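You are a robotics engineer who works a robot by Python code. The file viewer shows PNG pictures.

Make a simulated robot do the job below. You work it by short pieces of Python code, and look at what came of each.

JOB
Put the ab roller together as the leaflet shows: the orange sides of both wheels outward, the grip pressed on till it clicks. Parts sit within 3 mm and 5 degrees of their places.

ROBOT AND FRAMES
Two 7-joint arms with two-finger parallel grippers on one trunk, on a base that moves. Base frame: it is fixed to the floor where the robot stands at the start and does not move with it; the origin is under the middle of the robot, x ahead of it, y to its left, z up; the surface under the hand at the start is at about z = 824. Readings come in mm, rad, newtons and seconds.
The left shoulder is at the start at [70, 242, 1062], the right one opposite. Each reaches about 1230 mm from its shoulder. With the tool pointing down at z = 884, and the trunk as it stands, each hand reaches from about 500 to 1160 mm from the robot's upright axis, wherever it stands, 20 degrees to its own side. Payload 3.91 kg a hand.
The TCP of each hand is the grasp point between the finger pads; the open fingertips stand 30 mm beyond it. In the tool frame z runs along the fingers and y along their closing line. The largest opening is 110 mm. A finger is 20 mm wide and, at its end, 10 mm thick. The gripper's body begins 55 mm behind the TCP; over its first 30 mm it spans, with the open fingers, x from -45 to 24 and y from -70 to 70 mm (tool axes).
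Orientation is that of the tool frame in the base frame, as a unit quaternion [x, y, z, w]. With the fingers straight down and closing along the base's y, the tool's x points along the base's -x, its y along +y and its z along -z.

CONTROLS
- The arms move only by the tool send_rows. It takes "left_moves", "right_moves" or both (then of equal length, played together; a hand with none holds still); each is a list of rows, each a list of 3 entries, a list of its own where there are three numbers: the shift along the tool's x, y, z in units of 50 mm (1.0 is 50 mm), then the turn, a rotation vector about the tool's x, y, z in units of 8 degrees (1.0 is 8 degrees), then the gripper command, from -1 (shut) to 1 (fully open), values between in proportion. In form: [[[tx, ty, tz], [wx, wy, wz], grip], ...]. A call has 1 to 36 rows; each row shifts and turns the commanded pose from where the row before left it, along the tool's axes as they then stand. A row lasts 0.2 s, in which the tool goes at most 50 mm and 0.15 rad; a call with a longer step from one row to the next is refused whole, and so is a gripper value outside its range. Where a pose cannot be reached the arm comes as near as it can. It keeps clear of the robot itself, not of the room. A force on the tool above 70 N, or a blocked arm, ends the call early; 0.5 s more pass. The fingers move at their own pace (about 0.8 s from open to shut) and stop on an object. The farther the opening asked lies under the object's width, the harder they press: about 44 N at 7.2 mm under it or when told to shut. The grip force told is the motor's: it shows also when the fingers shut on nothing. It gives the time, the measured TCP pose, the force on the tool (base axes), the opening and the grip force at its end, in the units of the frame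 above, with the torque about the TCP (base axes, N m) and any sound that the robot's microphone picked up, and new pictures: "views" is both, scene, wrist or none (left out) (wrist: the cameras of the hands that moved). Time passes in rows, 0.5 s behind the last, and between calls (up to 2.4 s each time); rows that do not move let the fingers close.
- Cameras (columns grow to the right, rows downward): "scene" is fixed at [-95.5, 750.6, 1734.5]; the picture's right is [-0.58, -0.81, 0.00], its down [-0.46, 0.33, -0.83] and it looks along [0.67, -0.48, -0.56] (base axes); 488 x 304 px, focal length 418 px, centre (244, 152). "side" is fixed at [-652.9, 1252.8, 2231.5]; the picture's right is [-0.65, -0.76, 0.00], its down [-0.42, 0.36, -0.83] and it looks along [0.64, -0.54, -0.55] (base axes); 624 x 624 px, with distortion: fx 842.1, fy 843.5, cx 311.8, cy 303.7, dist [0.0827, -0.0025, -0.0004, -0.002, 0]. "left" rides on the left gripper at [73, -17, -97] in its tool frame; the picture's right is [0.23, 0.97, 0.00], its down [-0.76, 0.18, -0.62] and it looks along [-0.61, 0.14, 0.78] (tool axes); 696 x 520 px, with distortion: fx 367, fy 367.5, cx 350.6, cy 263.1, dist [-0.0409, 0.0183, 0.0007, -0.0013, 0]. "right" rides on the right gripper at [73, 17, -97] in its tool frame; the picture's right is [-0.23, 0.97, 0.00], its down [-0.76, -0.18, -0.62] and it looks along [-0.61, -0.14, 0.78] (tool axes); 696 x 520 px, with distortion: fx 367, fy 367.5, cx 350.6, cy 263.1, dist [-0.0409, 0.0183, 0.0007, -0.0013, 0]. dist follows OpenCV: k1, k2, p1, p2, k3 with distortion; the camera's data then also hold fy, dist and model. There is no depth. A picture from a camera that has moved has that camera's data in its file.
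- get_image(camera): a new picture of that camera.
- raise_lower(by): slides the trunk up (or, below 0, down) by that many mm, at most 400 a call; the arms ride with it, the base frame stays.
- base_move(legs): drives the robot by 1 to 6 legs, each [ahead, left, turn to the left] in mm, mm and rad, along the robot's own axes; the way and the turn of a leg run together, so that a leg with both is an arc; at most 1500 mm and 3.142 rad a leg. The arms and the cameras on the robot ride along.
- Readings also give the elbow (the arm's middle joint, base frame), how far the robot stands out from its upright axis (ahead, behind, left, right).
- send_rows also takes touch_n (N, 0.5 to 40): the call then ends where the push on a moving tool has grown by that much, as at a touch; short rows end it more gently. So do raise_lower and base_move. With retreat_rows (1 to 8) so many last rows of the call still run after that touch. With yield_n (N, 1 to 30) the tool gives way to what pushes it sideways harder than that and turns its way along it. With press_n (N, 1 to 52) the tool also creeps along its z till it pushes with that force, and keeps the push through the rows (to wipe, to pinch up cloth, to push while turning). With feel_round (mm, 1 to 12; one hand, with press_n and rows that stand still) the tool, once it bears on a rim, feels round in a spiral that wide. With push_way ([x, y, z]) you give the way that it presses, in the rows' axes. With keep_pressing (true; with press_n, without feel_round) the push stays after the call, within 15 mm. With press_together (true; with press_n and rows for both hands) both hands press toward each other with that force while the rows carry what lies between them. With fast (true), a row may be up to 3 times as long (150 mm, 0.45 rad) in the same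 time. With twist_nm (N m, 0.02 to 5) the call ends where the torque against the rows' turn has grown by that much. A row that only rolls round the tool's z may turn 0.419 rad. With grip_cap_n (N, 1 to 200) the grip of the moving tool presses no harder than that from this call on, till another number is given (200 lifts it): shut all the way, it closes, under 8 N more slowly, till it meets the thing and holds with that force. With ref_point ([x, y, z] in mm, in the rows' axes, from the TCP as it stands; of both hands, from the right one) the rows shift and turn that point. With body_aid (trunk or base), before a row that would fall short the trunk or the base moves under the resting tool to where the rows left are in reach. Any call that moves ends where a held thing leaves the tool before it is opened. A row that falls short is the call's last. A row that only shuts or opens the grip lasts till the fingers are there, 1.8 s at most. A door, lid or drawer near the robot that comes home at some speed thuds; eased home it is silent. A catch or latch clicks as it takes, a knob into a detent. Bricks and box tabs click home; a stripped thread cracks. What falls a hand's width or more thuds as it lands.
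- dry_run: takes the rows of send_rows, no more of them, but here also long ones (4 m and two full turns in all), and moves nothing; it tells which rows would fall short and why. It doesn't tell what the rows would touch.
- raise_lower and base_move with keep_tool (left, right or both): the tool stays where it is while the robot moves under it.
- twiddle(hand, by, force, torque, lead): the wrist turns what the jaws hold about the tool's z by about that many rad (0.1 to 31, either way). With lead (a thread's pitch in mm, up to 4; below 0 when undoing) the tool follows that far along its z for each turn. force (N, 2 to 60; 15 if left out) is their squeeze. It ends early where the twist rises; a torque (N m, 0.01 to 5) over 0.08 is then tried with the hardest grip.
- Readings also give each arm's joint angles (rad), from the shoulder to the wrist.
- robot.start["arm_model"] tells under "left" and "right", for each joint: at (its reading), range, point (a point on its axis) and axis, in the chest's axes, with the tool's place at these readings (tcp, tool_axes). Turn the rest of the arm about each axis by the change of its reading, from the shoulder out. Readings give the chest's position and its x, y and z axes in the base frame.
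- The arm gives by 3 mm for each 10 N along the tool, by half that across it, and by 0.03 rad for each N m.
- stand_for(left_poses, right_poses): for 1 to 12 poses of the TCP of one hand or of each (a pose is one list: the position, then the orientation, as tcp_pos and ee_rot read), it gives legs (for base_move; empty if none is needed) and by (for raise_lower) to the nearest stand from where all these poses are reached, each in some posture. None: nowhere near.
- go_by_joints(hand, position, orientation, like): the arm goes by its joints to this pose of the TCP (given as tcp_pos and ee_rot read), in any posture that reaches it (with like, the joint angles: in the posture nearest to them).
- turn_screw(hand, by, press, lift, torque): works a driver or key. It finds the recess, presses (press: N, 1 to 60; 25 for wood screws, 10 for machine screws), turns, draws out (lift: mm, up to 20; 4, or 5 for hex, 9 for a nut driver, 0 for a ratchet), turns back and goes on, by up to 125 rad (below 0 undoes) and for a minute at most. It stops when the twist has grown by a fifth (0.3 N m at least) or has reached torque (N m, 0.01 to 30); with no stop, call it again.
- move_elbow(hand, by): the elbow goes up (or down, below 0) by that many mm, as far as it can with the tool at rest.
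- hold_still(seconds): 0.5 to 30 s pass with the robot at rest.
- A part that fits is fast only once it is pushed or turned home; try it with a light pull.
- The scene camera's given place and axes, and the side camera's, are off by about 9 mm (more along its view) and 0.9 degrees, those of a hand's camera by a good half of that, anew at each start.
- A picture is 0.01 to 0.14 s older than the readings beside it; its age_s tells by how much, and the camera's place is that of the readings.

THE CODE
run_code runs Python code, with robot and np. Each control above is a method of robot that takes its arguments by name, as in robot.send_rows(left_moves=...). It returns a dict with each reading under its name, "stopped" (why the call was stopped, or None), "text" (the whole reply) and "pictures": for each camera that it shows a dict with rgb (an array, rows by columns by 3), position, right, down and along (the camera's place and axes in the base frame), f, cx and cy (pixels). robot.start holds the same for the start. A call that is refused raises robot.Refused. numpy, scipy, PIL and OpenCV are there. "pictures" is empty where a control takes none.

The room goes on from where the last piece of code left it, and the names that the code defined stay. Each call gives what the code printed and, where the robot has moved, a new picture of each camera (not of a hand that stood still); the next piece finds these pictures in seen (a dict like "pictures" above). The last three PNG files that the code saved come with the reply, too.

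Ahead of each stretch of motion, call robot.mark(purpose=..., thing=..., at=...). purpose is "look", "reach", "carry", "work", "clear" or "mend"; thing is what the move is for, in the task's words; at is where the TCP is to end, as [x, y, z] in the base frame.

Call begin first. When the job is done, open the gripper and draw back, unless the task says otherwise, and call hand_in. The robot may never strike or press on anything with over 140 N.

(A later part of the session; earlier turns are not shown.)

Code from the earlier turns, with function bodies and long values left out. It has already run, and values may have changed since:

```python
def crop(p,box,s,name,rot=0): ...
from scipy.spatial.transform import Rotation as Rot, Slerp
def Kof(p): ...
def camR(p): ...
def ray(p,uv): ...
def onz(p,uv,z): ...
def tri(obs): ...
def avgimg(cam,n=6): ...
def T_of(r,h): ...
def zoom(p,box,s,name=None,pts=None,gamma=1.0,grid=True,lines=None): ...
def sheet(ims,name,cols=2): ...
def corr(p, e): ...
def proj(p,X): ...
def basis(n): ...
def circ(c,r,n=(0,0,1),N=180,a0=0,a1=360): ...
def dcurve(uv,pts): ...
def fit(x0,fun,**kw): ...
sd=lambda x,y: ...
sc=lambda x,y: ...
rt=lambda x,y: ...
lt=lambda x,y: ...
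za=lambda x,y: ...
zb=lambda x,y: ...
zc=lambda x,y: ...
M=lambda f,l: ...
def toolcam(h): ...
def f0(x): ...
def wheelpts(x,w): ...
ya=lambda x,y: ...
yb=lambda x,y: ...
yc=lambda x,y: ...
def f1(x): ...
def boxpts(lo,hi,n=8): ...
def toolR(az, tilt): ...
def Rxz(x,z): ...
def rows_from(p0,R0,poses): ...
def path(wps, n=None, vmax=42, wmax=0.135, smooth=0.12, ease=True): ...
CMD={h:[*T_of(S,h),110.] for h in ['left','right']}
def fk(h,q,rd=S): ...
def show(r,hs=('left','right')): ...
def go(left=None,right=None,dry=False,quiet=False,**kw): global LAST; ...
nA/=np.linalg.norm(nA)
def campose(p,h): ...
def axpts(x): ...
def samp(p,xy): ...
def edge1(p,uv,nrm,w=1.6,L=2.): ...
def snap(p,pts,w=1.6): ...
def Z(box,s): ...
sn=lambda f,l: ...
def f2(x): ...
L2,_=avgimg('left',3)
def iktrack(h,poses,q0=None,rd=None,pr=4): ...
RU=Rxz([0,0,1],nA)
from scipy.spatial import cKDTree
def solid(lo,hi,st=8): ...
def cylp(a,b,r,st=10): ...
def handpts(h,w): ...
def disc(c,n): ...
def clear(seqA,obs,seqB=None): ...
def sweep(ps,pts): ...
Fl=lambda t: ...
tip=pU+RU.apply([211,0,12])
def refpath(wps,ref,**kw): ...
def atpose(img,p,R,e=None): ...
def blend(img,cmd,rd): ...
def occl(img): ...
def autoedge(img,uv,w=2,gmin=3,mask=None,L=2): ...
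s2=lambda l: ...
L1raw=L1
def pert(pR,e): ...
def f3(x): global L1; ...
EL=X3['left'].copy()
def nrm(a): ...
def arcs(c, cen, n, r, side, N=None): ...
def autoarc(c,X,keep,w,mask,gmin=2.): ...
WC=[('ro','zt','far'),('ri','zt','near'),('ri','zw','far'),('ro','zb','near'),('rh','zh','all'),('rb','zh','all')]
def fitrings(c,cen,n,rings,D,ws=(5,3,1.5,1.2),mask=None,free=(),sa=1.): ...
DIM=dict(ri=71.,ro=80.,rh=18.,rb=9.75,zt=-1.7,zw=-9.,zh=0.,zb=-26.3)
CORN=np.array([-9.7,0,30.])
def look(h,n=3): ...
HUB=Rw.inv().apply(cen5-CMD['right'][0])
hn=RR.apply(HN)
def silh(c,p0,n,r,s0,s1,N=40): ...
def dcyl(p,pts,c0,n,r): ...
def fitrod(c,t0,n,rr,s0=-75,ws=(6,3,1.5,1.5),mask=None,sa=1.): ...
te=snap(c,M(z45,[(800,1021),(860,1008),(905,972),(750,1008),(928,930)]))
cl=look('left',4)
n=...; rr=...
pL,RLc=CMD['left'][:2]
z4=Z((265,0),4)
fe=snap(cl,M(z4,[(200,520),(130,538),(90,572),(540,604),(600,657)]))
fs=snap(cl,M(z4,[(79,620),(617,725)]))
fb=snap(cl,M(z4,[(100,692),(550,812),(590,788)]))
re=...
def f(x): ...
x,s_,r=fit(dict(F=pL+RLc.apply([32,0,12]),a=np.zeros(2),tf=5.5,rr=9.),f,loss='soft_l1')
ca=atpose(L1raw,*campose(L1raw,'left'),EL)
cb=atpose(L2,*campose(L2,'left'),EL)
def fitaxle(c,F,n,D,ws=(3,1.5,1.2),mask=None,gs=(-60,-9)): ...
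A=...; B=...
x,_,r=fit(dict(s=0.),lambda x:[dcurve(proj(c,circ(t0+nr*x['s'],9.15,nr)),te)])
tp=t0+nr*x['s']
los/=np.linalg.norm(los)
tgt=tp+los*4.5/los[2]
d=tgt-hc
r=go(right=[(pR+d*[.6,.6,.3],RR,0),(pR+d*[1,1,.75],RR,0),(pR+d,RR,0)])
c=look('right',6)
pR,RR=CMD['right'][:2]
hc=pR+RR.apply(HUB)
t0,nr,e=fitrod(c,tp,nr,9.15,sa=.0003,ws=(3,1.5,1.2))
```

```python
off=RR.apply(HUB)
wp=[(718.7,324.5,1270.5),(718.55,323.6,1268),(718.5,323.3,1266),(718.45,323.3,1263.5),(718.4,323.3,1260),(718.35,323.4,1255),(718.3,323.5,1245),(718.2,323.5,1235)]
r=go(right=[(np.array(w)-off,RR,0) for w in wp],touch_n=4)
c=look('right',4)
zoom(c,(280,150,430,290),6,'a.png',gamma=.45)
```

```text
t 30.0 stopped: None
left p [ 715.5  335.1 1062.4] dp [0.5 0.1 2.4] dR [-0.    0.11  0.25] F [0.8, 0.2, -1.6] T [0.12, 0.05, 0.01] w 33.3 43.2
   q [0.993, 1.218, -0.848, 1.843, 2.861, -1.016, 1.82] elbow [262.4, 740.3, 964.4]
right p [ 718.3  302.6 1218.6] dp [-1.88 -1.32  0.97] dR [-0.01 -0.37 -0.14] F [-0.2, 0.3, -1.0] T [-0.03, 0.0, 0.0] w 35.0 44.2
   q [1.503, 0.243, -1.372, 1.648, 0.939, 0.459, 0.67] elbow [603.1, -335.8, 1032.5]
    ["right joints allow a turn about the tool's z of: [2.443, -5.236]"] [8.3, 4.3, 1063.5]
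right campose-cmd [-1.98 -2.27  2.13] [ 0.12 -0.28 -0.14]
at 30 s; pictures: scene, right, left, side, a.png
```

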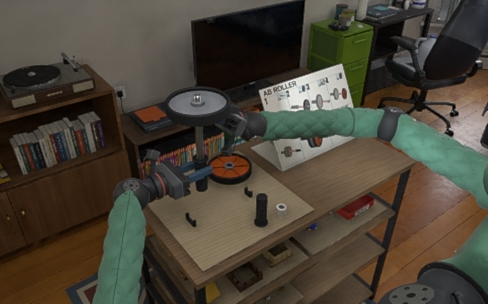

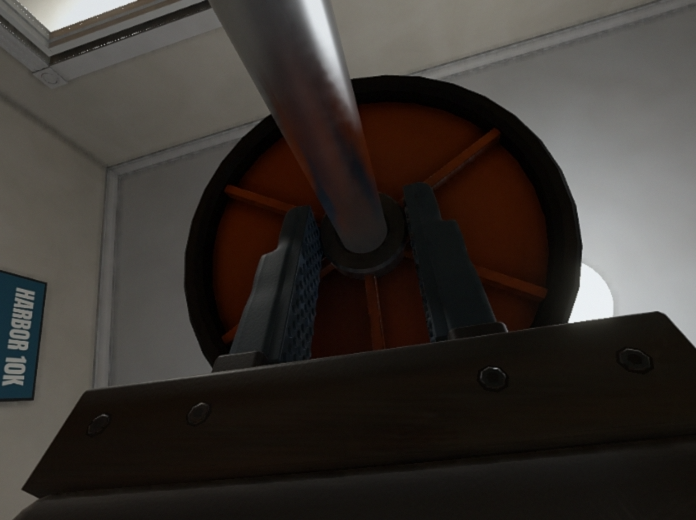

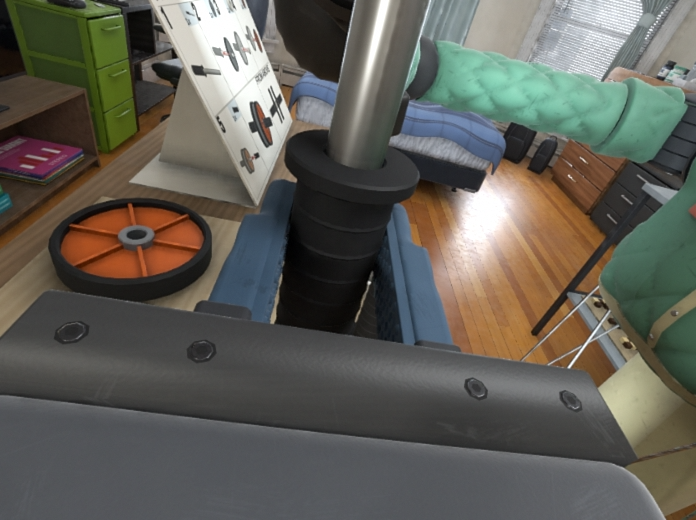

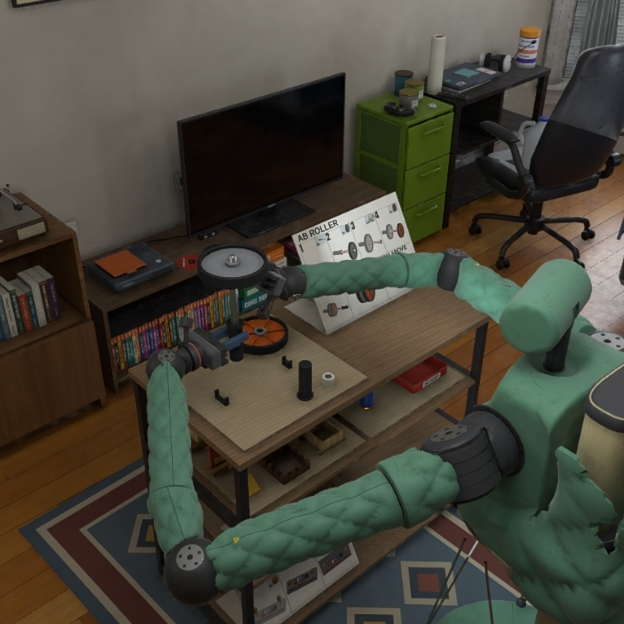

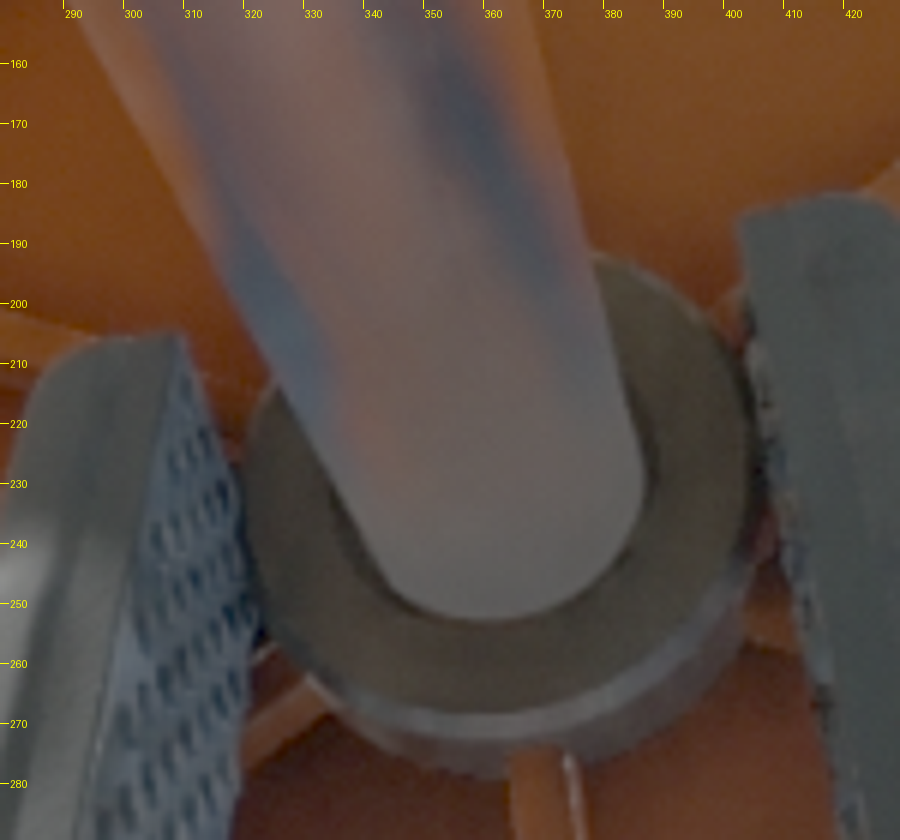

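```python
pR,RR=CMD['right'][:2];hc=pR+RR.apply(HUB)
for rr in (9,9.25): t0,nr,e=fitrod(c,hc+[-.5,0,0],[.01,0,1],rr,s0=-95,sa=1,ws=(2,1.5,1.2))
print(hc)
ps=path([CMD['right'],(np.array([716.5,323.5,1120])-off,RR,0)],n=7)
r=go(right=ps,touch_n=6)
c=look('right',4);cl=look('left',3)
zoom(c,(160,0,560,330),3,'a.png',gamma=.45)
```

```text
rod r 9 [ 717.5   326.72 1234.98] [0.03 0.3 ] n [ 0.55  3.2  57.21] [0.03 0.23] 0.09308977392576767 74
rod r 9.25 [ 717.9   321.69 1235.  ] [0.03 0.14] n [ 0.67 -1.02 57.29] [0.02 0.13] 0.092724496699593 115
[ 718.2  323.5 1235. ]
t 35.0 stopped: None
left p [ 714.6  334.9 1061.1] dp [-0.4 -0.1  1.1] dR [0.06 0.06 0.31] F [1.2, -1.9, -1.1] T [0.14, 0.0, -0.01] w 33.3 43.8
   q [0.991, 1.218, -0.848, 1.843, 2.859, -1.014, 1.819] elbow [259.5, 740.1, 964.4]
right p [ 718.3  304.2 1103.8] dp [-0.18  0.28  1.17] dR [-0.02 -0.29 -0.  ] F [0.4, 1.7, -0.9] T [-0.04, 0.01, 0.02] w 35.0 44.4
   q [1.375, 0.248, -1.435, 1.646, 0.867, 0.543, 0.607] elbow [591.6, -342.8, 963.7]
    ["right joints allow a turn about the tool's z of: [2.618, -5.061]"] [8.5, 3.3, 1064.9]
right campose-cmd [-1.41 -0.16 -0.27] [ 0.13 -0.25 -0.03]
left campose-cmd [ 0.14 -1.1   0.64] [0.15 0.02 0.17]
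at 35 s; pictures: scene, right, left, side, a.png
```

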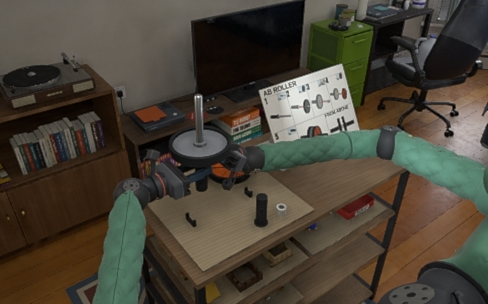

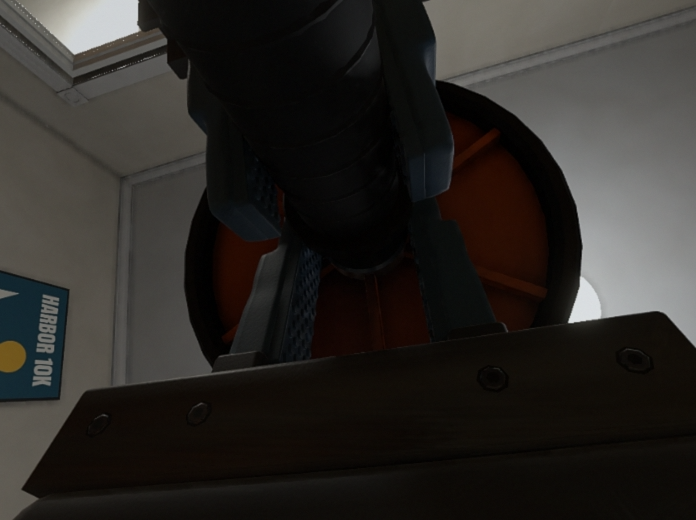

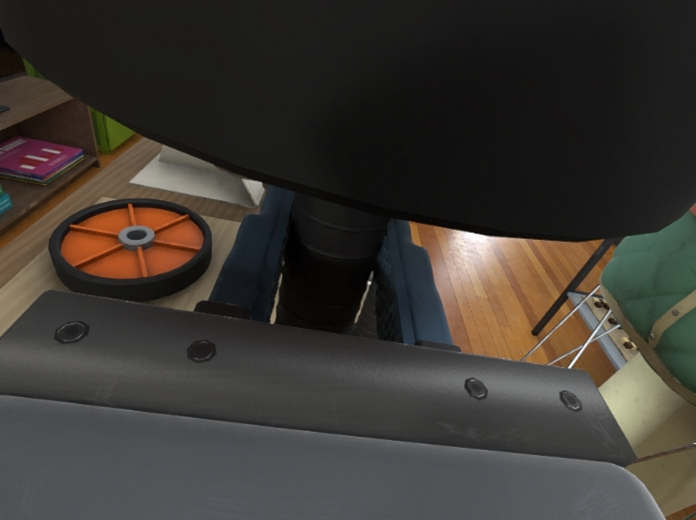

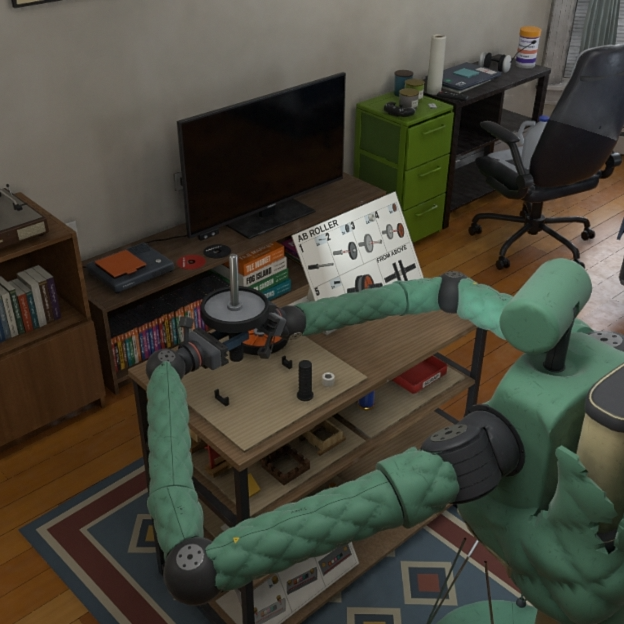

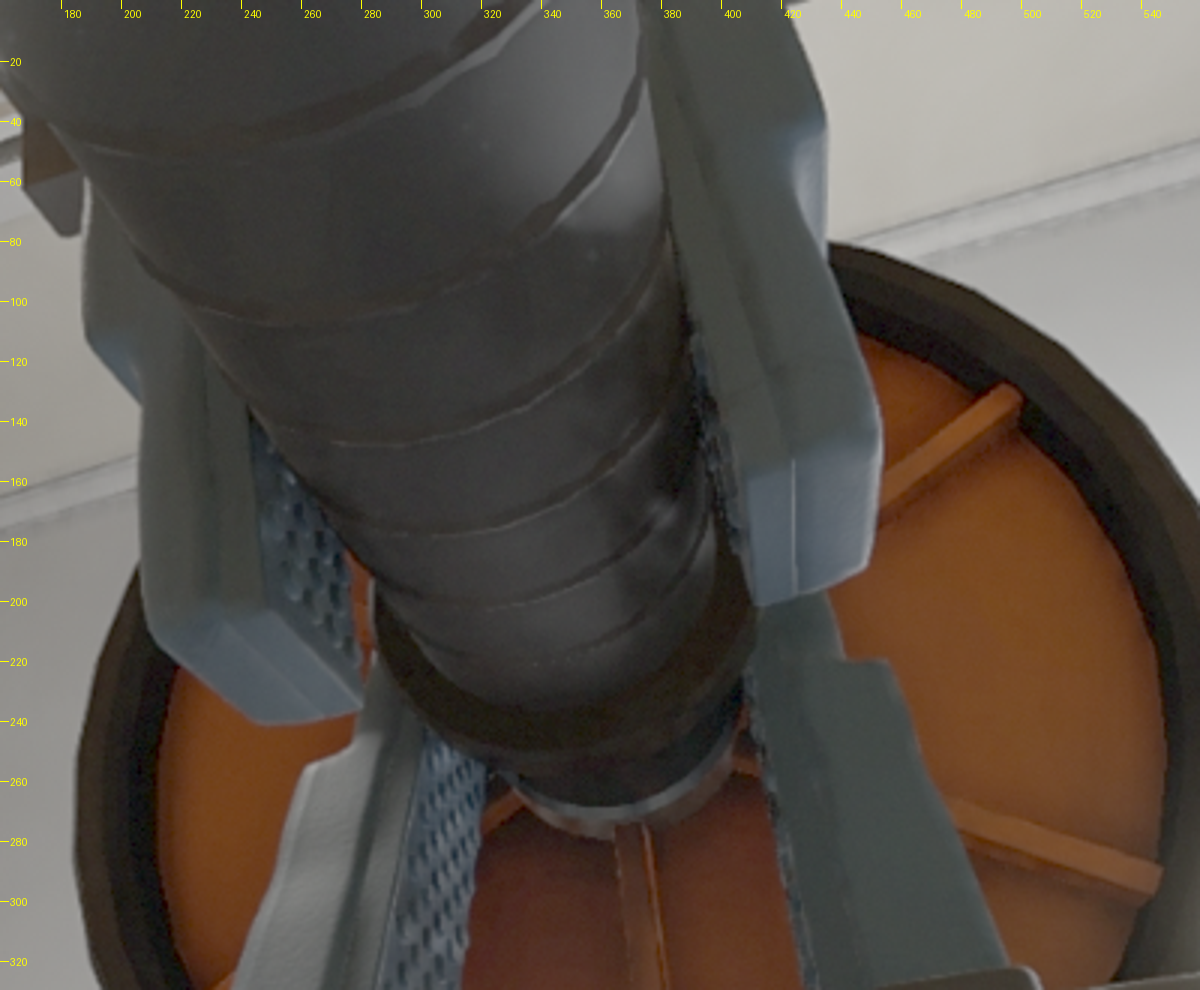

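```python
pR,RR=CMD['right'][:2];u=RR.apply([0,0,1]);u[2]=0;u/=np.linalg.norm(u)
rel=[(pR,RR,86),(pR+[0,0,-6]-u*3,RR,86),(pR+[0,0,-16]-u*10,RR,86),(pR+[0,0,-26]-u*17,RR,86),(pR+[0,0,-36]-u*24,RR,86),(pR+[0,0,-46]-u*40,RR,86),(pR+[0,0,-48]-u*65,RR,86)]
go(right=rel,dry=True)
Rs=toolR(62,46);SP=np.array([643.3,89.6,853.5]);cs=SP+[0,0,-17];psp=cs-Rs.apply(CORN)
def slerp_neg(Ra,Rb,t):
    v=(Rb*Ra.inv()).as_rotvec()
    if v@Ra.apply([0,0,1])>0: v=v-2*np.pi*v/np.linalg.norm(v)
    return Rot.from_rotvec(v*t)*Ra
Sl=lambda t:slerp_neg(RR,Rs,t)
e0=rel[-1][0]
pr2=path([rel[-1],(e0-u*60+[0,0,0],Sl(0),86),(e0-u*120+[-10,0,15],Sl(.25),80),(np.array([680,100,1030]),Sl(.65),70),(psp+[0,0,55],Rs,56)],n=29,smooth=.06)
pS=np.array([665.,365,829+103.5-34.4])
pl2=[tuple(CMD['left'])]*5+path([CMD['left'],(pS+[0,0,70],RU,0),(pS+[0,0,9],RU,0)],n=14);pl2+=[pl2[-1]]*(len(pr2)-len(pl2))
axT=np.vstack([cylp([-69,0,6.5],[34,0,6.5],17),cylp([28,0,6.5],[34,0,6.5],21),cylp([34,0,6.5],[213,0,6.5],9)])
LP=np.vstack([handpts('left',33),axT,disc(np.array([48.4,0,6.5]),[1,0,0])])
print([round(cKDTree(b).query(a)[0].min()) for a,b in zip(sweep(pr2,handpts('right',86)),sweep(pl2,LP))])
print(clear(sweep(rel+pr2,handpts('right',86)),['leaf','grip','wR','vb','spacer']),clear(sweep(pl2,LP),['grip','vb','table']))
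q=iktrack('right',rel+pr2+[(psp,Rs,0)]);iktrack('left',pl2,pr=6)
go(left=[tuple(CMD['left'])]*len(rel)+pl2,right=rel+pr2,dry=True)
```

```text
DRY {'right_moves': 7} every row is in reach
[22, 41, 53, 63, 68, 75, 85, 97, 107, 115, 122, 128, 134, 139, 144, 148, 153, 156, 155, 151, 146, 143, 142, 143, 147, 151, 157, 162, 165]
{'leaf': (25, 14), 'grip': (24, 32), 'wR': (77, 5), 'vb': (48, 5), 'spacer': (46, 35)} {'grip': (93, 18), 'vb': (61, 18), 'table': (10, 18)}
0 [ 1.38  0.24 -1.44  1.62  0.87  0.56  0.63] err 0.0 elbow [ 594. -335.  966.]
4 [ 1.35  0.28 -1.47  1.64  0.84  0.6   0.63] err 0.0 elbow [ 587. -357.  950.]
8 [ 1.36  0.42 -1.5   1.7   0.81  0.67  0.68] err 0.0 elbow [ 568. -427.  959.]
12 [ 1.51  0.49 -1.62  1.66  0.54  0.86  0.67] err 0.0 elbow [ 563. -463. 1031.]
16 [ 1.64  0.52 -1.7   1.63  0.25  0.98  0.55] err 0.0 elbow [ 557. -476. 1092.]
20 [ 1.75  0.53 -1.77  1.67 -0.02  0.97  0.37] err 0.0 elbow [ 548. -482. 1143.]
24 [ 1.88  0.55 -1.84  1.78 -0.31  0.85  0.23] err 0.0 elbow [ 531. -491. 1197.]
28 [ 2.01  0.55 -1.99  1.93 -0.64  0.61  0.14] err 0.0 elbow [ 509. -494. 1254.]
32 [ 2.29  0.39 -2.35  2.11 -1.05  0.15  0.27] err 0.001 elbow [ 470. -423. 1378.]
36 [ 1.94  0.54 -2.11  2.19 -2.27  0.49  1.04] err 0.0 elbow [ 525. -492. 1215.]
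0 [ 0.99  1.2  -0.85  1.82  2.86 -1.03  1.82] err 0.0 elbow [268. 738. 960.]
6 [ 0.95  1.22 -0.84  1.83  2.86 -1.03  1.8 ] err 0.0 elbow [258. 741. 957.]
12 [ 0.67  1.26 -0.66  1.88  2.86 -1.06  1.69] err 0.0 elbow [208. 752. 933.]
18 [ 0.57  1.25 -0.66  1.85  2.85 -1.07  1.58] err 0.0 elbow [198. 749. 913.]
24 [ 0.57  1.25 -0.66  1.85  2.85 -1.07  1.58] err 0.0 elbow [198. 749. 913.]
28 [ 0.57  1.25 -0.66  1.85  2.85 -1.07  1.58] err 0.0 elbow [198. 749. 913.]
DRY {'left_moves': 36, 'right_moves': 36} every row is in reach
at 35 s; pictures: scene, side
```

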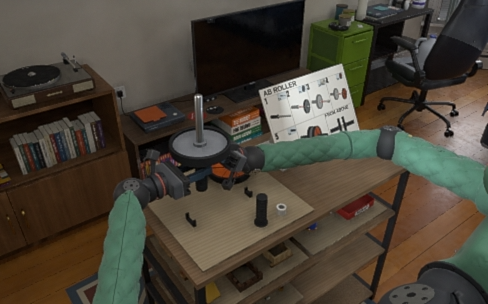

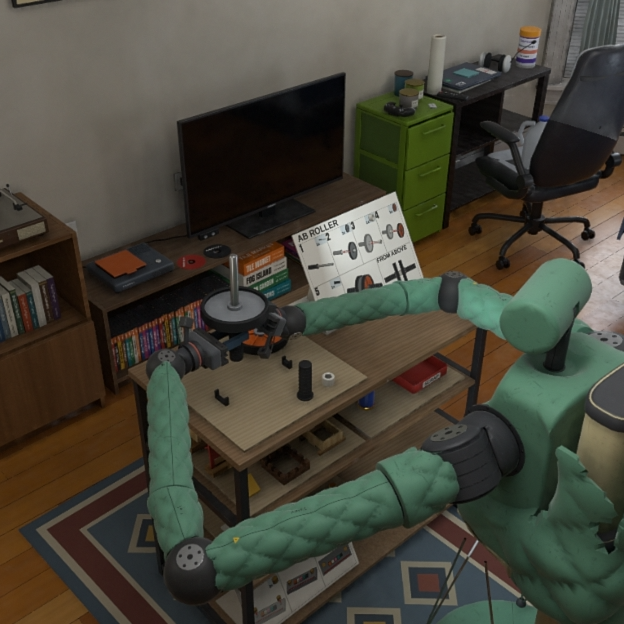

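```python
robot.mark(purpose='clear',thing='first wheel, let down onto the flange',at=rel[-1][0].tolist())
r=go(right=rel)
for azs in (75,88):
    Rs=toolR(azs,46);psp=cs-Rs.apply(CORN)
    pr2=path([rel[-1],(e0-u*50+[-5,0,0],Sl(0),86),(e0-u*95+[-40,0,25],Sl(.25),80),(np.array([650,110,1060]),Sl(.6),70),(psp+[0,-5,110],Sl(.95),58),(psp+[0,0,50],Rs,54)],n=29,smooth=.06)
    print([round(cKDTree(b).query(a)[0].min()) for a,b in zip(sweep(pr2,handpts('right',86)),sweep(pl2,LP))])
    print(clear([p+R.apply(handpts('right',g)) for p,R,g in pr2],['leaf','grip','wR','vb','spacer']))
    q=iktrack('right',pr2+[(psp,Rs,0)],pr=3)
    go(left=pl2,right=pr2,dry=True)
```

```text
t 37.3 stopped: None
left p [ 715.   335.2 1060.6] dp [0.  0.2 0.6] dR [0.   0.   0.14] F [0.2, -0.3, -3.6] T [0.05, 0.06, -0.01] w 33.3 44.0
   q [0.988, 1.22, -0.846, 1.841, 2.864, -1.016, 1.815] elbow [261.6, 742.4, 963.7]
right p [ 725.1  240.2 1054.8] dp [-0.18  0.92  0.17] dR [0.07 0.19 0.01] F [-0.1, 0.2, -0.1] T [0.0, 0.0, -0.01] w 86.0 0.0
   q [1.347, 0.361, -1.485, 1.7, 0.841, 0.623, 0.623] elbow [576.5, -398.3, 949.6]
    ["right joints allow a turn about the tool's z of: [2.618, -5.061]"] [7.5, 2.7, 1065.3]
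[22, 36, 43, 47, 48, 53, 62, 71, 83, 94, 105, 116, 127, 137, 143, 148, 154, 159, 163, 167, 167, 166, 166, 168, 171, 173, 175, 176, 178]
{'leaf': (49, 7), 'grip': (31, 0), 'wR': (82, 0), 'vb': (64, 2), 'spacer': (34, 28)}
0 [ 1.36  0.38 -1.5   1.68  0.83  0.65  0.65] err 0.0 elbow [ 574. -406.  954.]
3 [ 1.43  0.45 -1.56  1.7   0.69  0.77  0.65] err 0.0 elbow [ 566. -446.  992.]
6 [ 1.53  0.48 -1.62  1.68  0.47  0.89  0.58] err 0.0 elbow [ 566. -457. 1040.]
9 [ 1.62  0.49 -1.66  1.67  0.27  0.98  0.46] err 0.0 elbow [ 562. -465. 1081.]
12 [ 1.69  0.51 -1.69  1.7   0.06  1.    0.32] err 0.0 elbow [ 555. -473. 1118.]
15 [ 1.78  0.53 -1.73  1.75 -0.14  0.97  0.19] err 0.0 elbow [ 544. -485. 1155.]
18 [ 1.85  0.56 -1.78  1.83 -0.36  0.89  0.06] err 0.0 elbow [ 529. -498. 1187.]
21 [ 1.92  0.59 -1.85  1.93 -0.61  0.75 -0.04] err 0.0 elbow [ 513. -511. 1215.]
24 [ 2.03  0.59 -1.98  2.04 -0.9   0.54 -0.07] err 0.0 elbow [ 494. -516. 1255.]
27 [ 2.17  0.48 -2.26  2.13 -1.37  0.2   0.17] err 0.001 elbow [ 487. -468. 1321.]
29 [ 2.01  0.51 -2.21  2.13 -1.86  0.26  0.51] err 0.001 elbow [ 518. -481. 1247.]
DRY {'left_moves': 29, 'right_moves': 29} every row is in reach
[22, 36, 43, 47, 48, 54, 63, 73, 86, 98, 109, 121, 128, 134, 139, 143, 149, 153, 157, 160, 163, 166, 170, 174, 178, 181, 182, 183, 184]
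{'leaf': (44, 8), 'grip': (31, 0), 'wR': (83, 0), 'vb': (64, 3), 'spacer': (35, 28)}
0 [ 1.36  0.38 -1.5   1.68  0.83  0.65  0.65] err 0.0 elbow [ 574. -406.  954.]
3 [ 1.41  0.45 -1.55  1.7   0.69  0.78  0.64] err 0.0 elbow [ 566. -443.  985.]
6 [ 1.49  0.46 -1.59  1.66  0.48  0.94  0.55] err 0.0 elbow [ 567. -451. 1023.]
9 [ 1.56  0.48 -1.61  1.64  0.28  1.05  0.41] err 0.0 elbow [ 566. -456. 1056.]
12 [ 1.62  0.49 -1.63  1.65  0.08  1.1   0.25] err 0.0 elbow [ 563. -462. 1085.]
15 [ 1.68  0.51 -1.64  1.7  -0.13  1.09  0.09] err 0.0 elbow [ 555. -474. 1115.]
18 [ 1.74  0.54 -1.67  1.77 -0.34  1.04 -0.07] err 0.0 elbow [ 544. -490. 1139.]
21 [ 1.78  0.58 -1.71  1.86 -0.58  0.93 -0.22] err 0.0 elbow [ 531. -509. 1156.]
24 [ 1.83  0.63 -1.77  1.97 -0.84  0.77 -0.32] err 0.0 elbow [ 515. -529. 1173.]
27 [ 1.86  0.63 -1.91  2.06 -1.17  0.54 -0.32] err 0.0 elbow [ 512. -531. 1180.]
29 [ 1.81  0.6  -1.99  2.06 -1.3   0.45 -0.29] err 0.0 elbow [ 523. -521. 1159.]
DRY {'left_moves': 29, 'right_moves': 29} every row is in reach
at 37 s; pictures: scene, right, left, side
```

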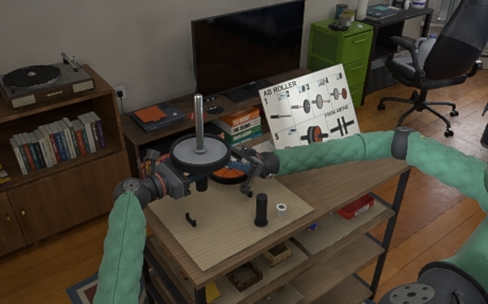

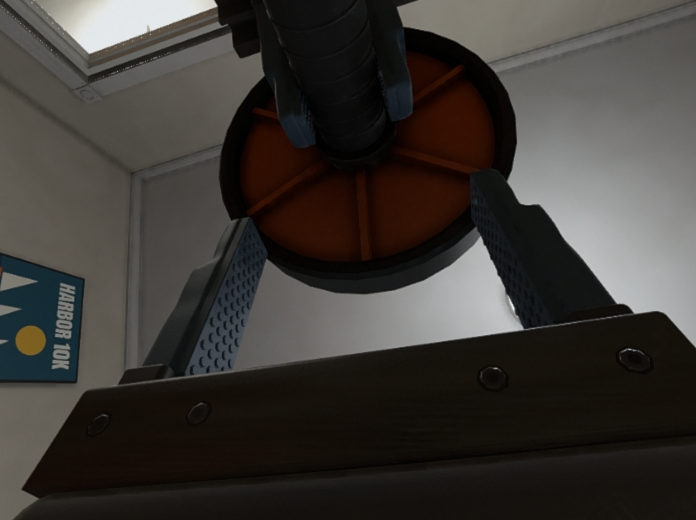

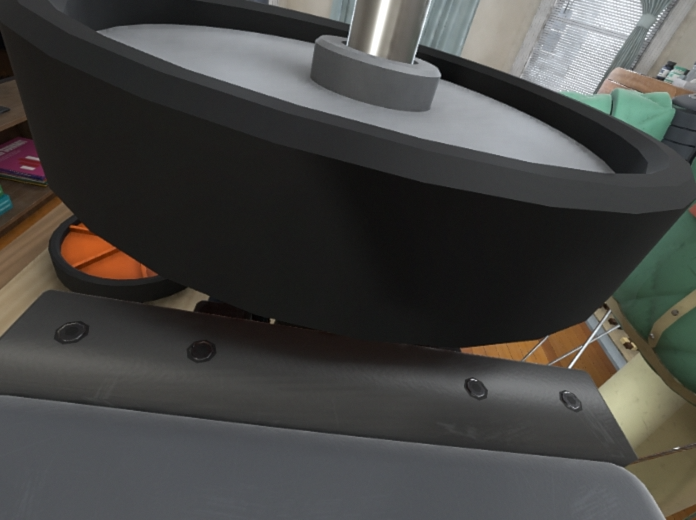

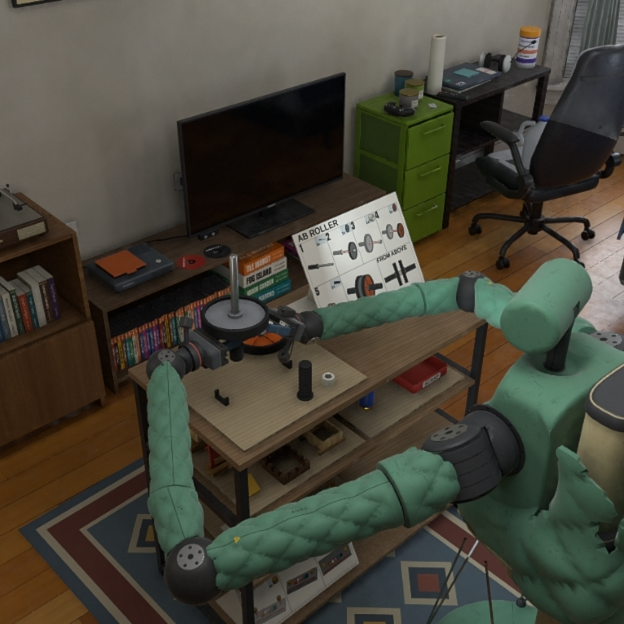

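```python
cl=look('left',3);pL,RLc=CMD['left'][:2]
ce,n_,pts,D=fitrings(cl,pL+RLc.apply([62.4,0,7]),[0,0,1],[('ro','zt','far'),('ri','zt','near'),('ri','zw','far'),('ro','zb','near'),('rh','zw','near'),('rh','zh','far')],DIM,ws=(10,6,3,1.5),mask=np.zeros((520,696),bool))
print('hub top in left tool',RLc.inv().apply(ce-pL))
zoom(cl,(0,0,696,360),2,'a.png',gamma=.6,pts=pts)
c=look('right',3)
ce2,n_,pts,D=fitrings(c,[716.5,323.5,1092],[0,0,-1],[('ro','zt','far'),('ri','zt','near'),('ri','zw','far'),('ro','zb','near')],DIM,ws=(8,5,3,1.5))
robot.mark(purpose='reach',thing='spacer; left hand stands the axle on the board',at=psp.tolist())
r=go(left=pl2,right=pr2)
```

```text
left campose-cmd [-0.6  -0.53  1.42] [-0.    0.06  0.29]
c [ 716.7   328.11 1122.52] +- [0.06 0.03 0.02] n [ 1.03 -0.17 57.29] +- [0.02 0.02] medres 0.5842861146606364 105 {}
hub top in left tool [62.52 -1.5   6.94]
right campose-cmd [-0.62 -1.42 -0.07] [ 0.02  0.27 -0.09]
c [ 716.11  326.32 1097.71] +- [0.05 0.04 0.06] n [  0.14   1.04 -57.29] +- [0.06 0.07] medres 0.17492751953246055 151 {}
t 43.6 stopped: None
left p [664.4 365.7 908.9] dp [-0.6  0.7  1.8] dR [-0.06  0.06  0.2 ] F [-0.3, -0.2, -4.6] T [0.02, 0.0, -0.03] w 33.3 44.8
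   q [0.279, 0.988, -0.161, 1.876, 2.515, -1.199, 1.887] elbow [189.2, 690.7, 782.5]
right p [640.8  75.5 913.5] dp [-1.98  0.73 -0.82] dR [ 0.06  0.12 -0.15] F [-0.9, -0.2, -0.5] T [0.0, -0.04, -0.04] w 54.2 0.0
   q [1.888, 0.616, -1.965, 2.091, -1.246, 0.473, -0.269] elbow [513.9, -524.2, 1190.8]
    ["left joints allow a turn about the tool's z of: [5.411, -1.396]", "right joints allow a turn about the tool's z of: [5.061, -2.793]"] [7.3, 2.2, 1064.1]
at 44 s; pictures: scene, right, left, side, a.png
```

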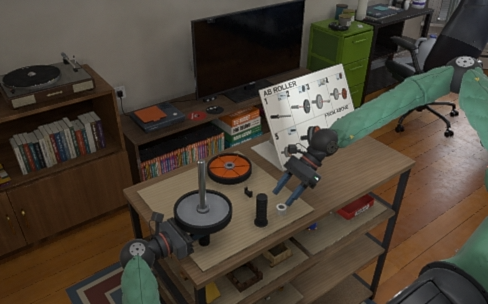

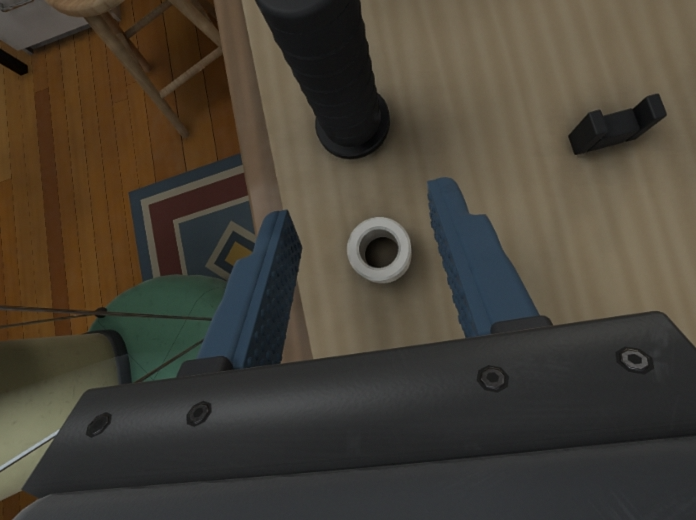

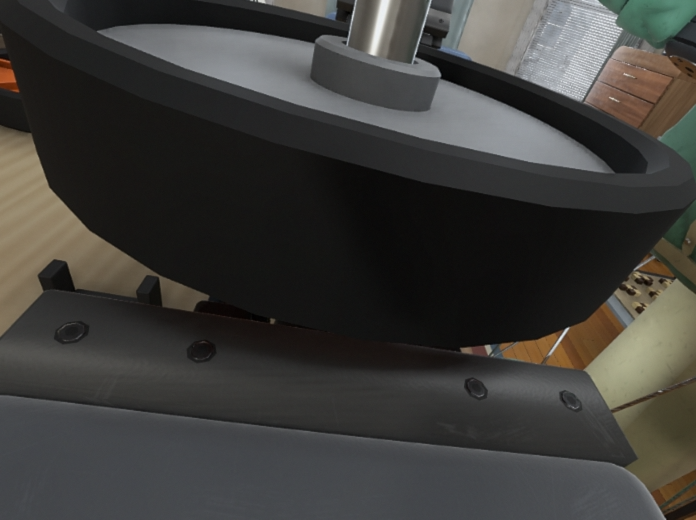

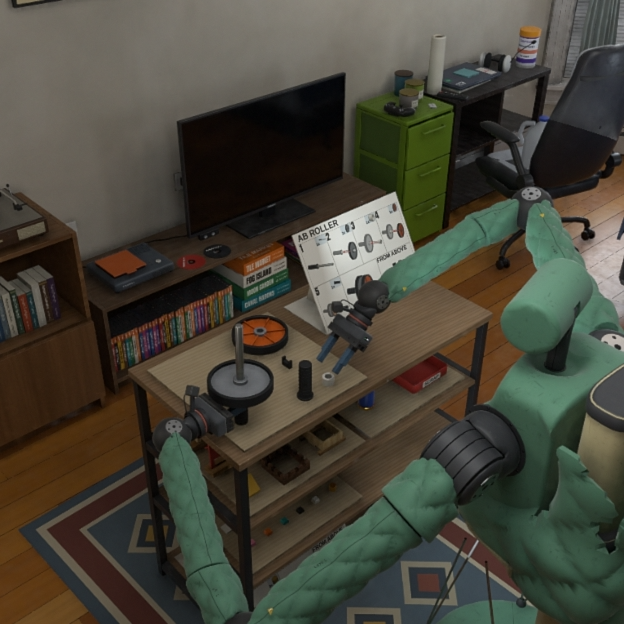

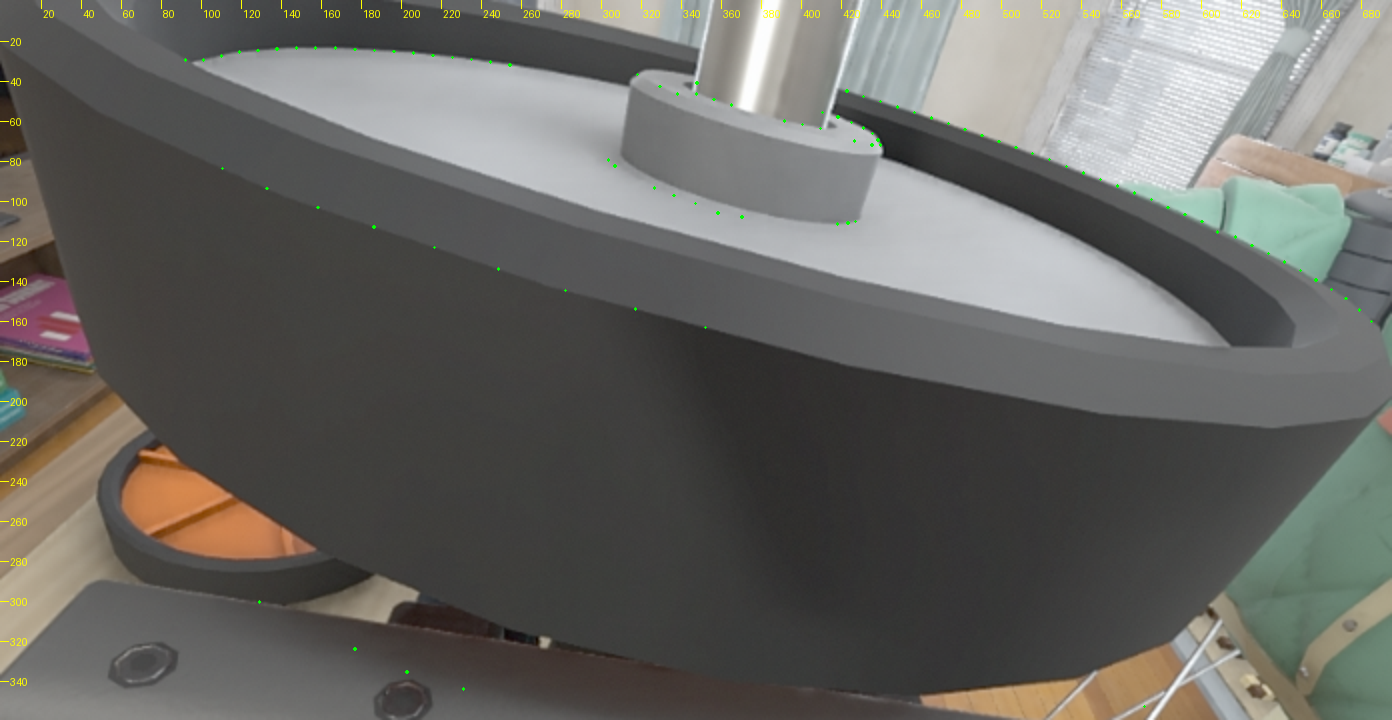

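```python
cU=c
zoom(cU,(270,80,430,210),8,'a.png',gamma=.35,pts=proj(cU,np.vstack([circ(ce2,18,N=24),circ(ce2-[0,0,0],21,N=60),circ(ce2-[0,0,5.3],21,N=60)])))
z2=Z((0,0),2)
hs=snap(cl,M(z2,[(626,110),(623,140),(875,180),(866,208)]));hb=snap(cl,M(z2,[(650,178),(700,200),(760,216),(820,222)]));ht=snap(cl,M(z2,[(660,70),(850,123),(870,133)]))
rb_=snap(cl,M(z2,[(200,482),(300,543),(500,622),(700,677),(1000,682),(1120,655)]),3);ri_=snap(cl,M(z2,[(300,113),(500,190),(700,251),(900,299),(1100,331)]),3)
def f(x):
    n=nrm(x['a']);F=x['F']
    return [dcyl(cl,hs,F,n,18)/.3,dcurve(proj(cl,circ(F-9*n,18,n)),hb)/.3,dcurve(proj(cl,circ(F,17.7,n)),ht)/.5,dcurve(proj(cl,circ(F-n*x['zb'],80,n,N=720)),rb_)/3,dcurve(proj(cl,circ(F-n*1.5,71.5,n,N=720)),ri_)/2,x['a']/.02]
x,s_,r=fit(dict(F=pL+RLc.apply([63,0,7]),a=np.zeros(2),zb=26.),f);print(x,s_,r.fun,RLc.inv().apply(x['F']-pL))
c=look('right',4)
zoom(c,(290,80,450,300),5,'b.png',gamma=.55)
```

```text
{'F': array([ 715.03,  323.84, 1122.  ]), 'a': array([ 0.01, -0.04]), 'zb': np.float64(25.181784012144664)} {'F': array([0.05, 0.24, 0.06]), 'a': array([0., 0.]), 'zb': np.float64(0.35607055106422786)} [-1.46 -1.46 -1.59 -1.14 -1.28 -8.03 -2.8  -2.61 -8.04 -5.92 -4.24 -0.38 -0.18 -1.05 -0.88  1.17  2.46  5.44  3.99  1.72  1.8   3.38  0.36 -1.85] [62.    0.3  11.16]
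right campose-cmd [-2.17  0.91 -0.01] [-0.15  0.2  -0.18]
at 44 s; pictures: a.png, b.png
```

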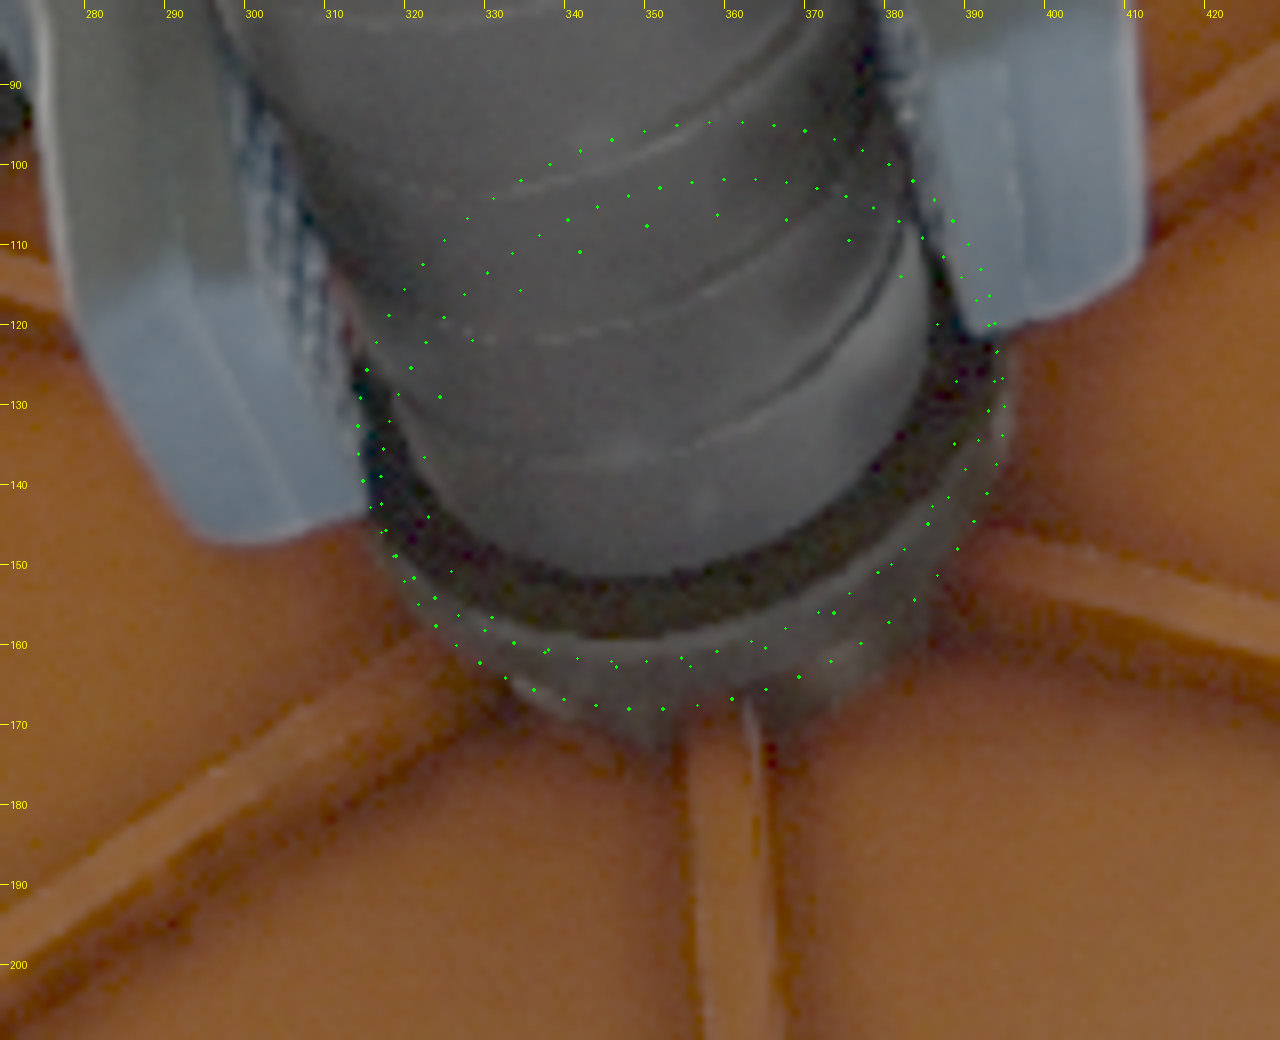

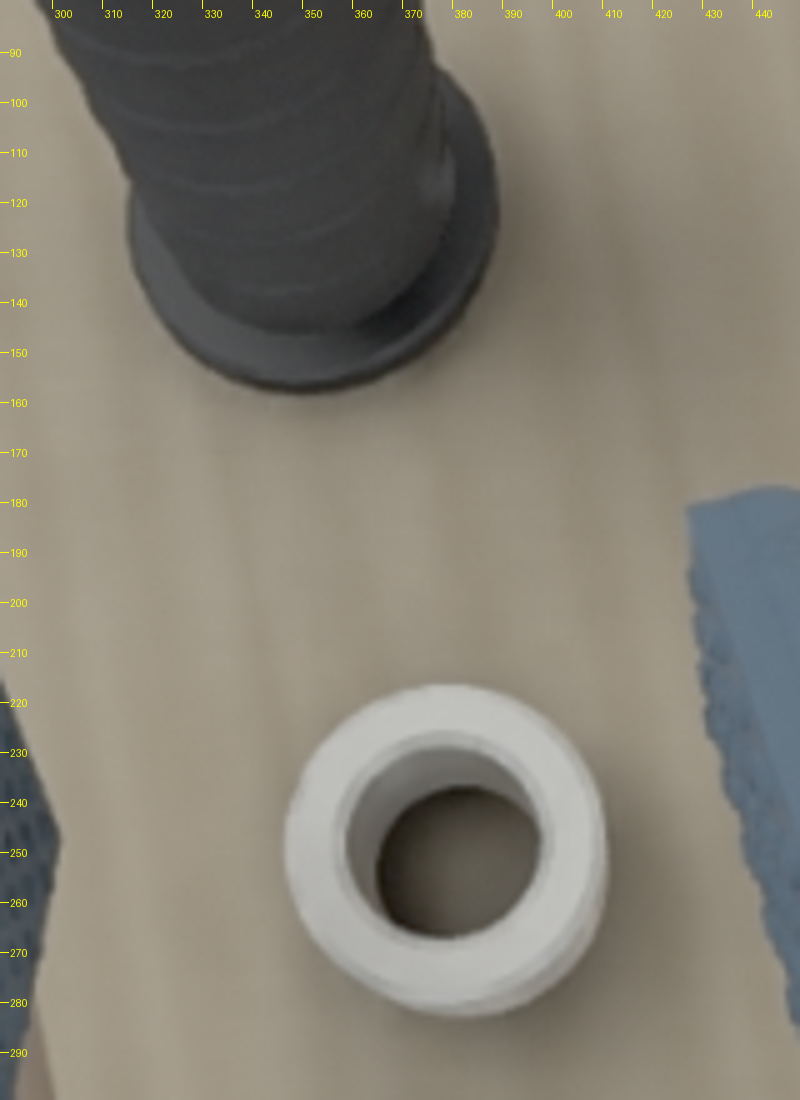

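```python
SC=[('rs','zt','far'),('rs','zb','near'),('rb','zi','all'),('rb','zb','far')]
cen,n,pts,DS=fitrings(c,onz(c,(378,248),853.5),[0,0,1],SC,dict(rs=16.,rb=9.75,zt=-.6,zi=-.7,zb=-22.),ws=(2.5,1.5,1.2),free=('rs','zb'),sa=.0003)
print(onz(c,proj(c,cen)[0],853.5))
cg,n,pts2,DG=fitrings(c,onz(c,(352,120),834.5),[0,0,1],[('rf','zb','near'),('rf','zt','far')],dict(rf=21.,zt=0.,zb=-5.),ws=(4,2,1.2),sa=.0003)
print(onz(c,proj(c,cg)[0],834.5))
zoom(c,(290,80,450,300),5,'b.png',gamma=.55,pts=np.vstack([pts,pts2]))
```

```text
c [645.46  88.67 855.78] +- [0.04 0.08 0.41] n [-0.  -0.  57.3] +- [0.02 0.02] medres 0.01743846510035973 72 {'rs': np.float64(15.98), 'zb': np.float64(-21.87)}
[645.31  89.08 853.5 ]
c [644.25 164.7  845.96] +- [0.08 0.28 0.61] n [ 0.  -0.  57.3] +- [0.02 0.02] medres 0.08791911741753489 22 {}
[643.43 171.24 834.5 ]
at 44 s; pictures: b.png
```

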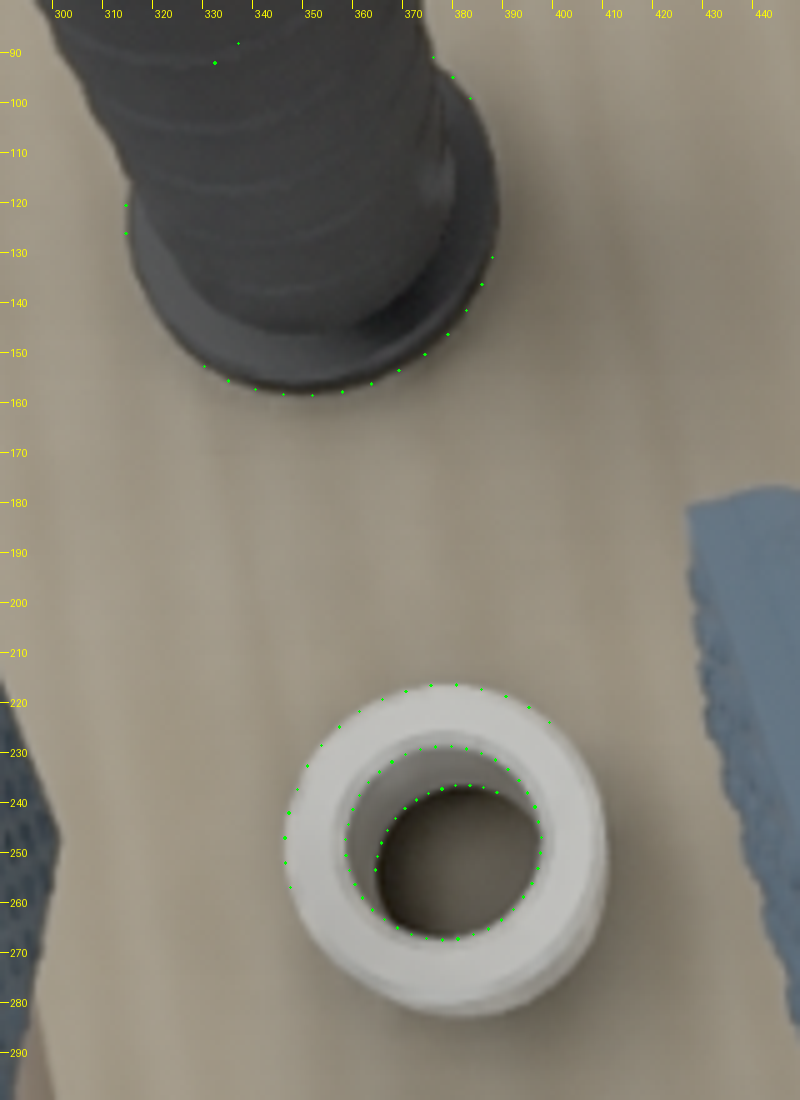

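```python
SPc=cen.copy()
pL=CMD['left'][0].copy()
robot.mark(purpose='carry',thing='axle, its grip end onto the board',at=(pL-[0,0,6]).tolist())
dl=(2,3.5,4.5,5.5,6.5,7.5,8.5,9.5,10.5,11.5,12.5)
r=go(left=[(pL-[0,0,d],RU,0) for d in dl],touch_n=4)
import re as _re
def stoprow(r): return int(_re.search(r'row (\d+)',r['stopped']).group(1)) if r['stopped'] else None
k=stoprow(r)
if k: CMD['left'][0]=pL-[0,0,dl[k-1]-1.3]
cl=look('left',2)
pg=SPc+[0,0,-17]-Rs.apply(CORN)
robot.mark(purpose='reach',thing='spacer',at=pg.tolist())
r=go(right=path([CMD['right'],(pg+[0,0,22],Rs,52),(pg,Rs,50)],n=5)+[(pg,Rs,0)])
c=look('right',4)
cen,n,pts,DS=fitrings(c,SPc,[0,0,1],SC,DS,ws=(5,2.5,1.5,1.2),sa=.01)
zoom(c,(290,150,450,300),6,'b.png',gamma=.55,pts=pts)
```

```text
t 45.1 stopped: stopped in row 5 (left hand): the force on the tool changed by as much as was asked; the commanded pose now lies on the row's line, as far along as the tool got
left p [665.5 365.7 904.4] dp [0.5 0.7 9.8] dR [-0.12  0.11  0.14] F [0.0, -0.1, -3.8] T [0.03, -0.02, 0.01] w 33.3 43.7
   q [0.278, 0.984, -0.162, 1.869, 2.513, -1.203, 1.883] elbow [188.9, 686.0, 781.1]
right p [641.3  75.2 913.4] dp [-1.48  0.43 -0.92] dR [-0.02  0.11 -0.33] F [-1.1, 0.2, 0.6] T [-0.03, 0.04, -0.01] w 54.2 0.1
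   q [1.888, 0.616, -1.965, 2.091, -1.244, 0.475, -0.269] elbow [514.3, -526.4, 1189.3]
    ["left joints allow a turn about the tool's z of: [5.411, -1.396]", "stopped in row 5 (left hand): the force on the tool changed by as much as was asked; the commanded pose now lies on the row's line, as far along as the tool got"] [7.4, 2.0, 1063.9]
left campose-cmd [ 0.72 -1.72  2.21] [-0.01 -0.04  0.18]
t 47.4 stopped: None
left p [665.5 365.8 904.6] dp [0.5 0.8 2.7] dR [-0.06  0.06  0.2 ] F [0.5, -0.5, -3.7] T [0.02, -0.02, -0.02] w 33.3 43.6
   q [0.278, 0.986, -0.162, 1.869, 2.513, -1.203, 1.883] elbow [188.9, 686.0, 781.1]
right p [643.1  74.2 864.8] dp [-1.85  0.36 -1.8 ] dR [-0.19  0.38 -0.13] F [-0.6, -0.8, 0.1] T [0.0, -0.01, 0.03] w 30.0 43.9
   q [1.834, 0.606, -2.004, 2.079, -1.309, 0.433, -0.267] elbow [520.4, -522.9, 1166.6]
    ["right joints allow a turn about the tool's z of: [5.236, -2.793]"] [7.5, 2.0, 1064.0]
right campose-cmd [-3.07 -1.11 -0.25] [-0.22  0.41 -0.19]
c [645.43  90.27 856.59] +- [0.03 0.05 0.16] n [-0.38 -0.21 57.3 ] +- [0.13 0.11] medres 0.08779197770412117 76 {}
at 47 s; pictures: scene, right, left, side, b.png
```

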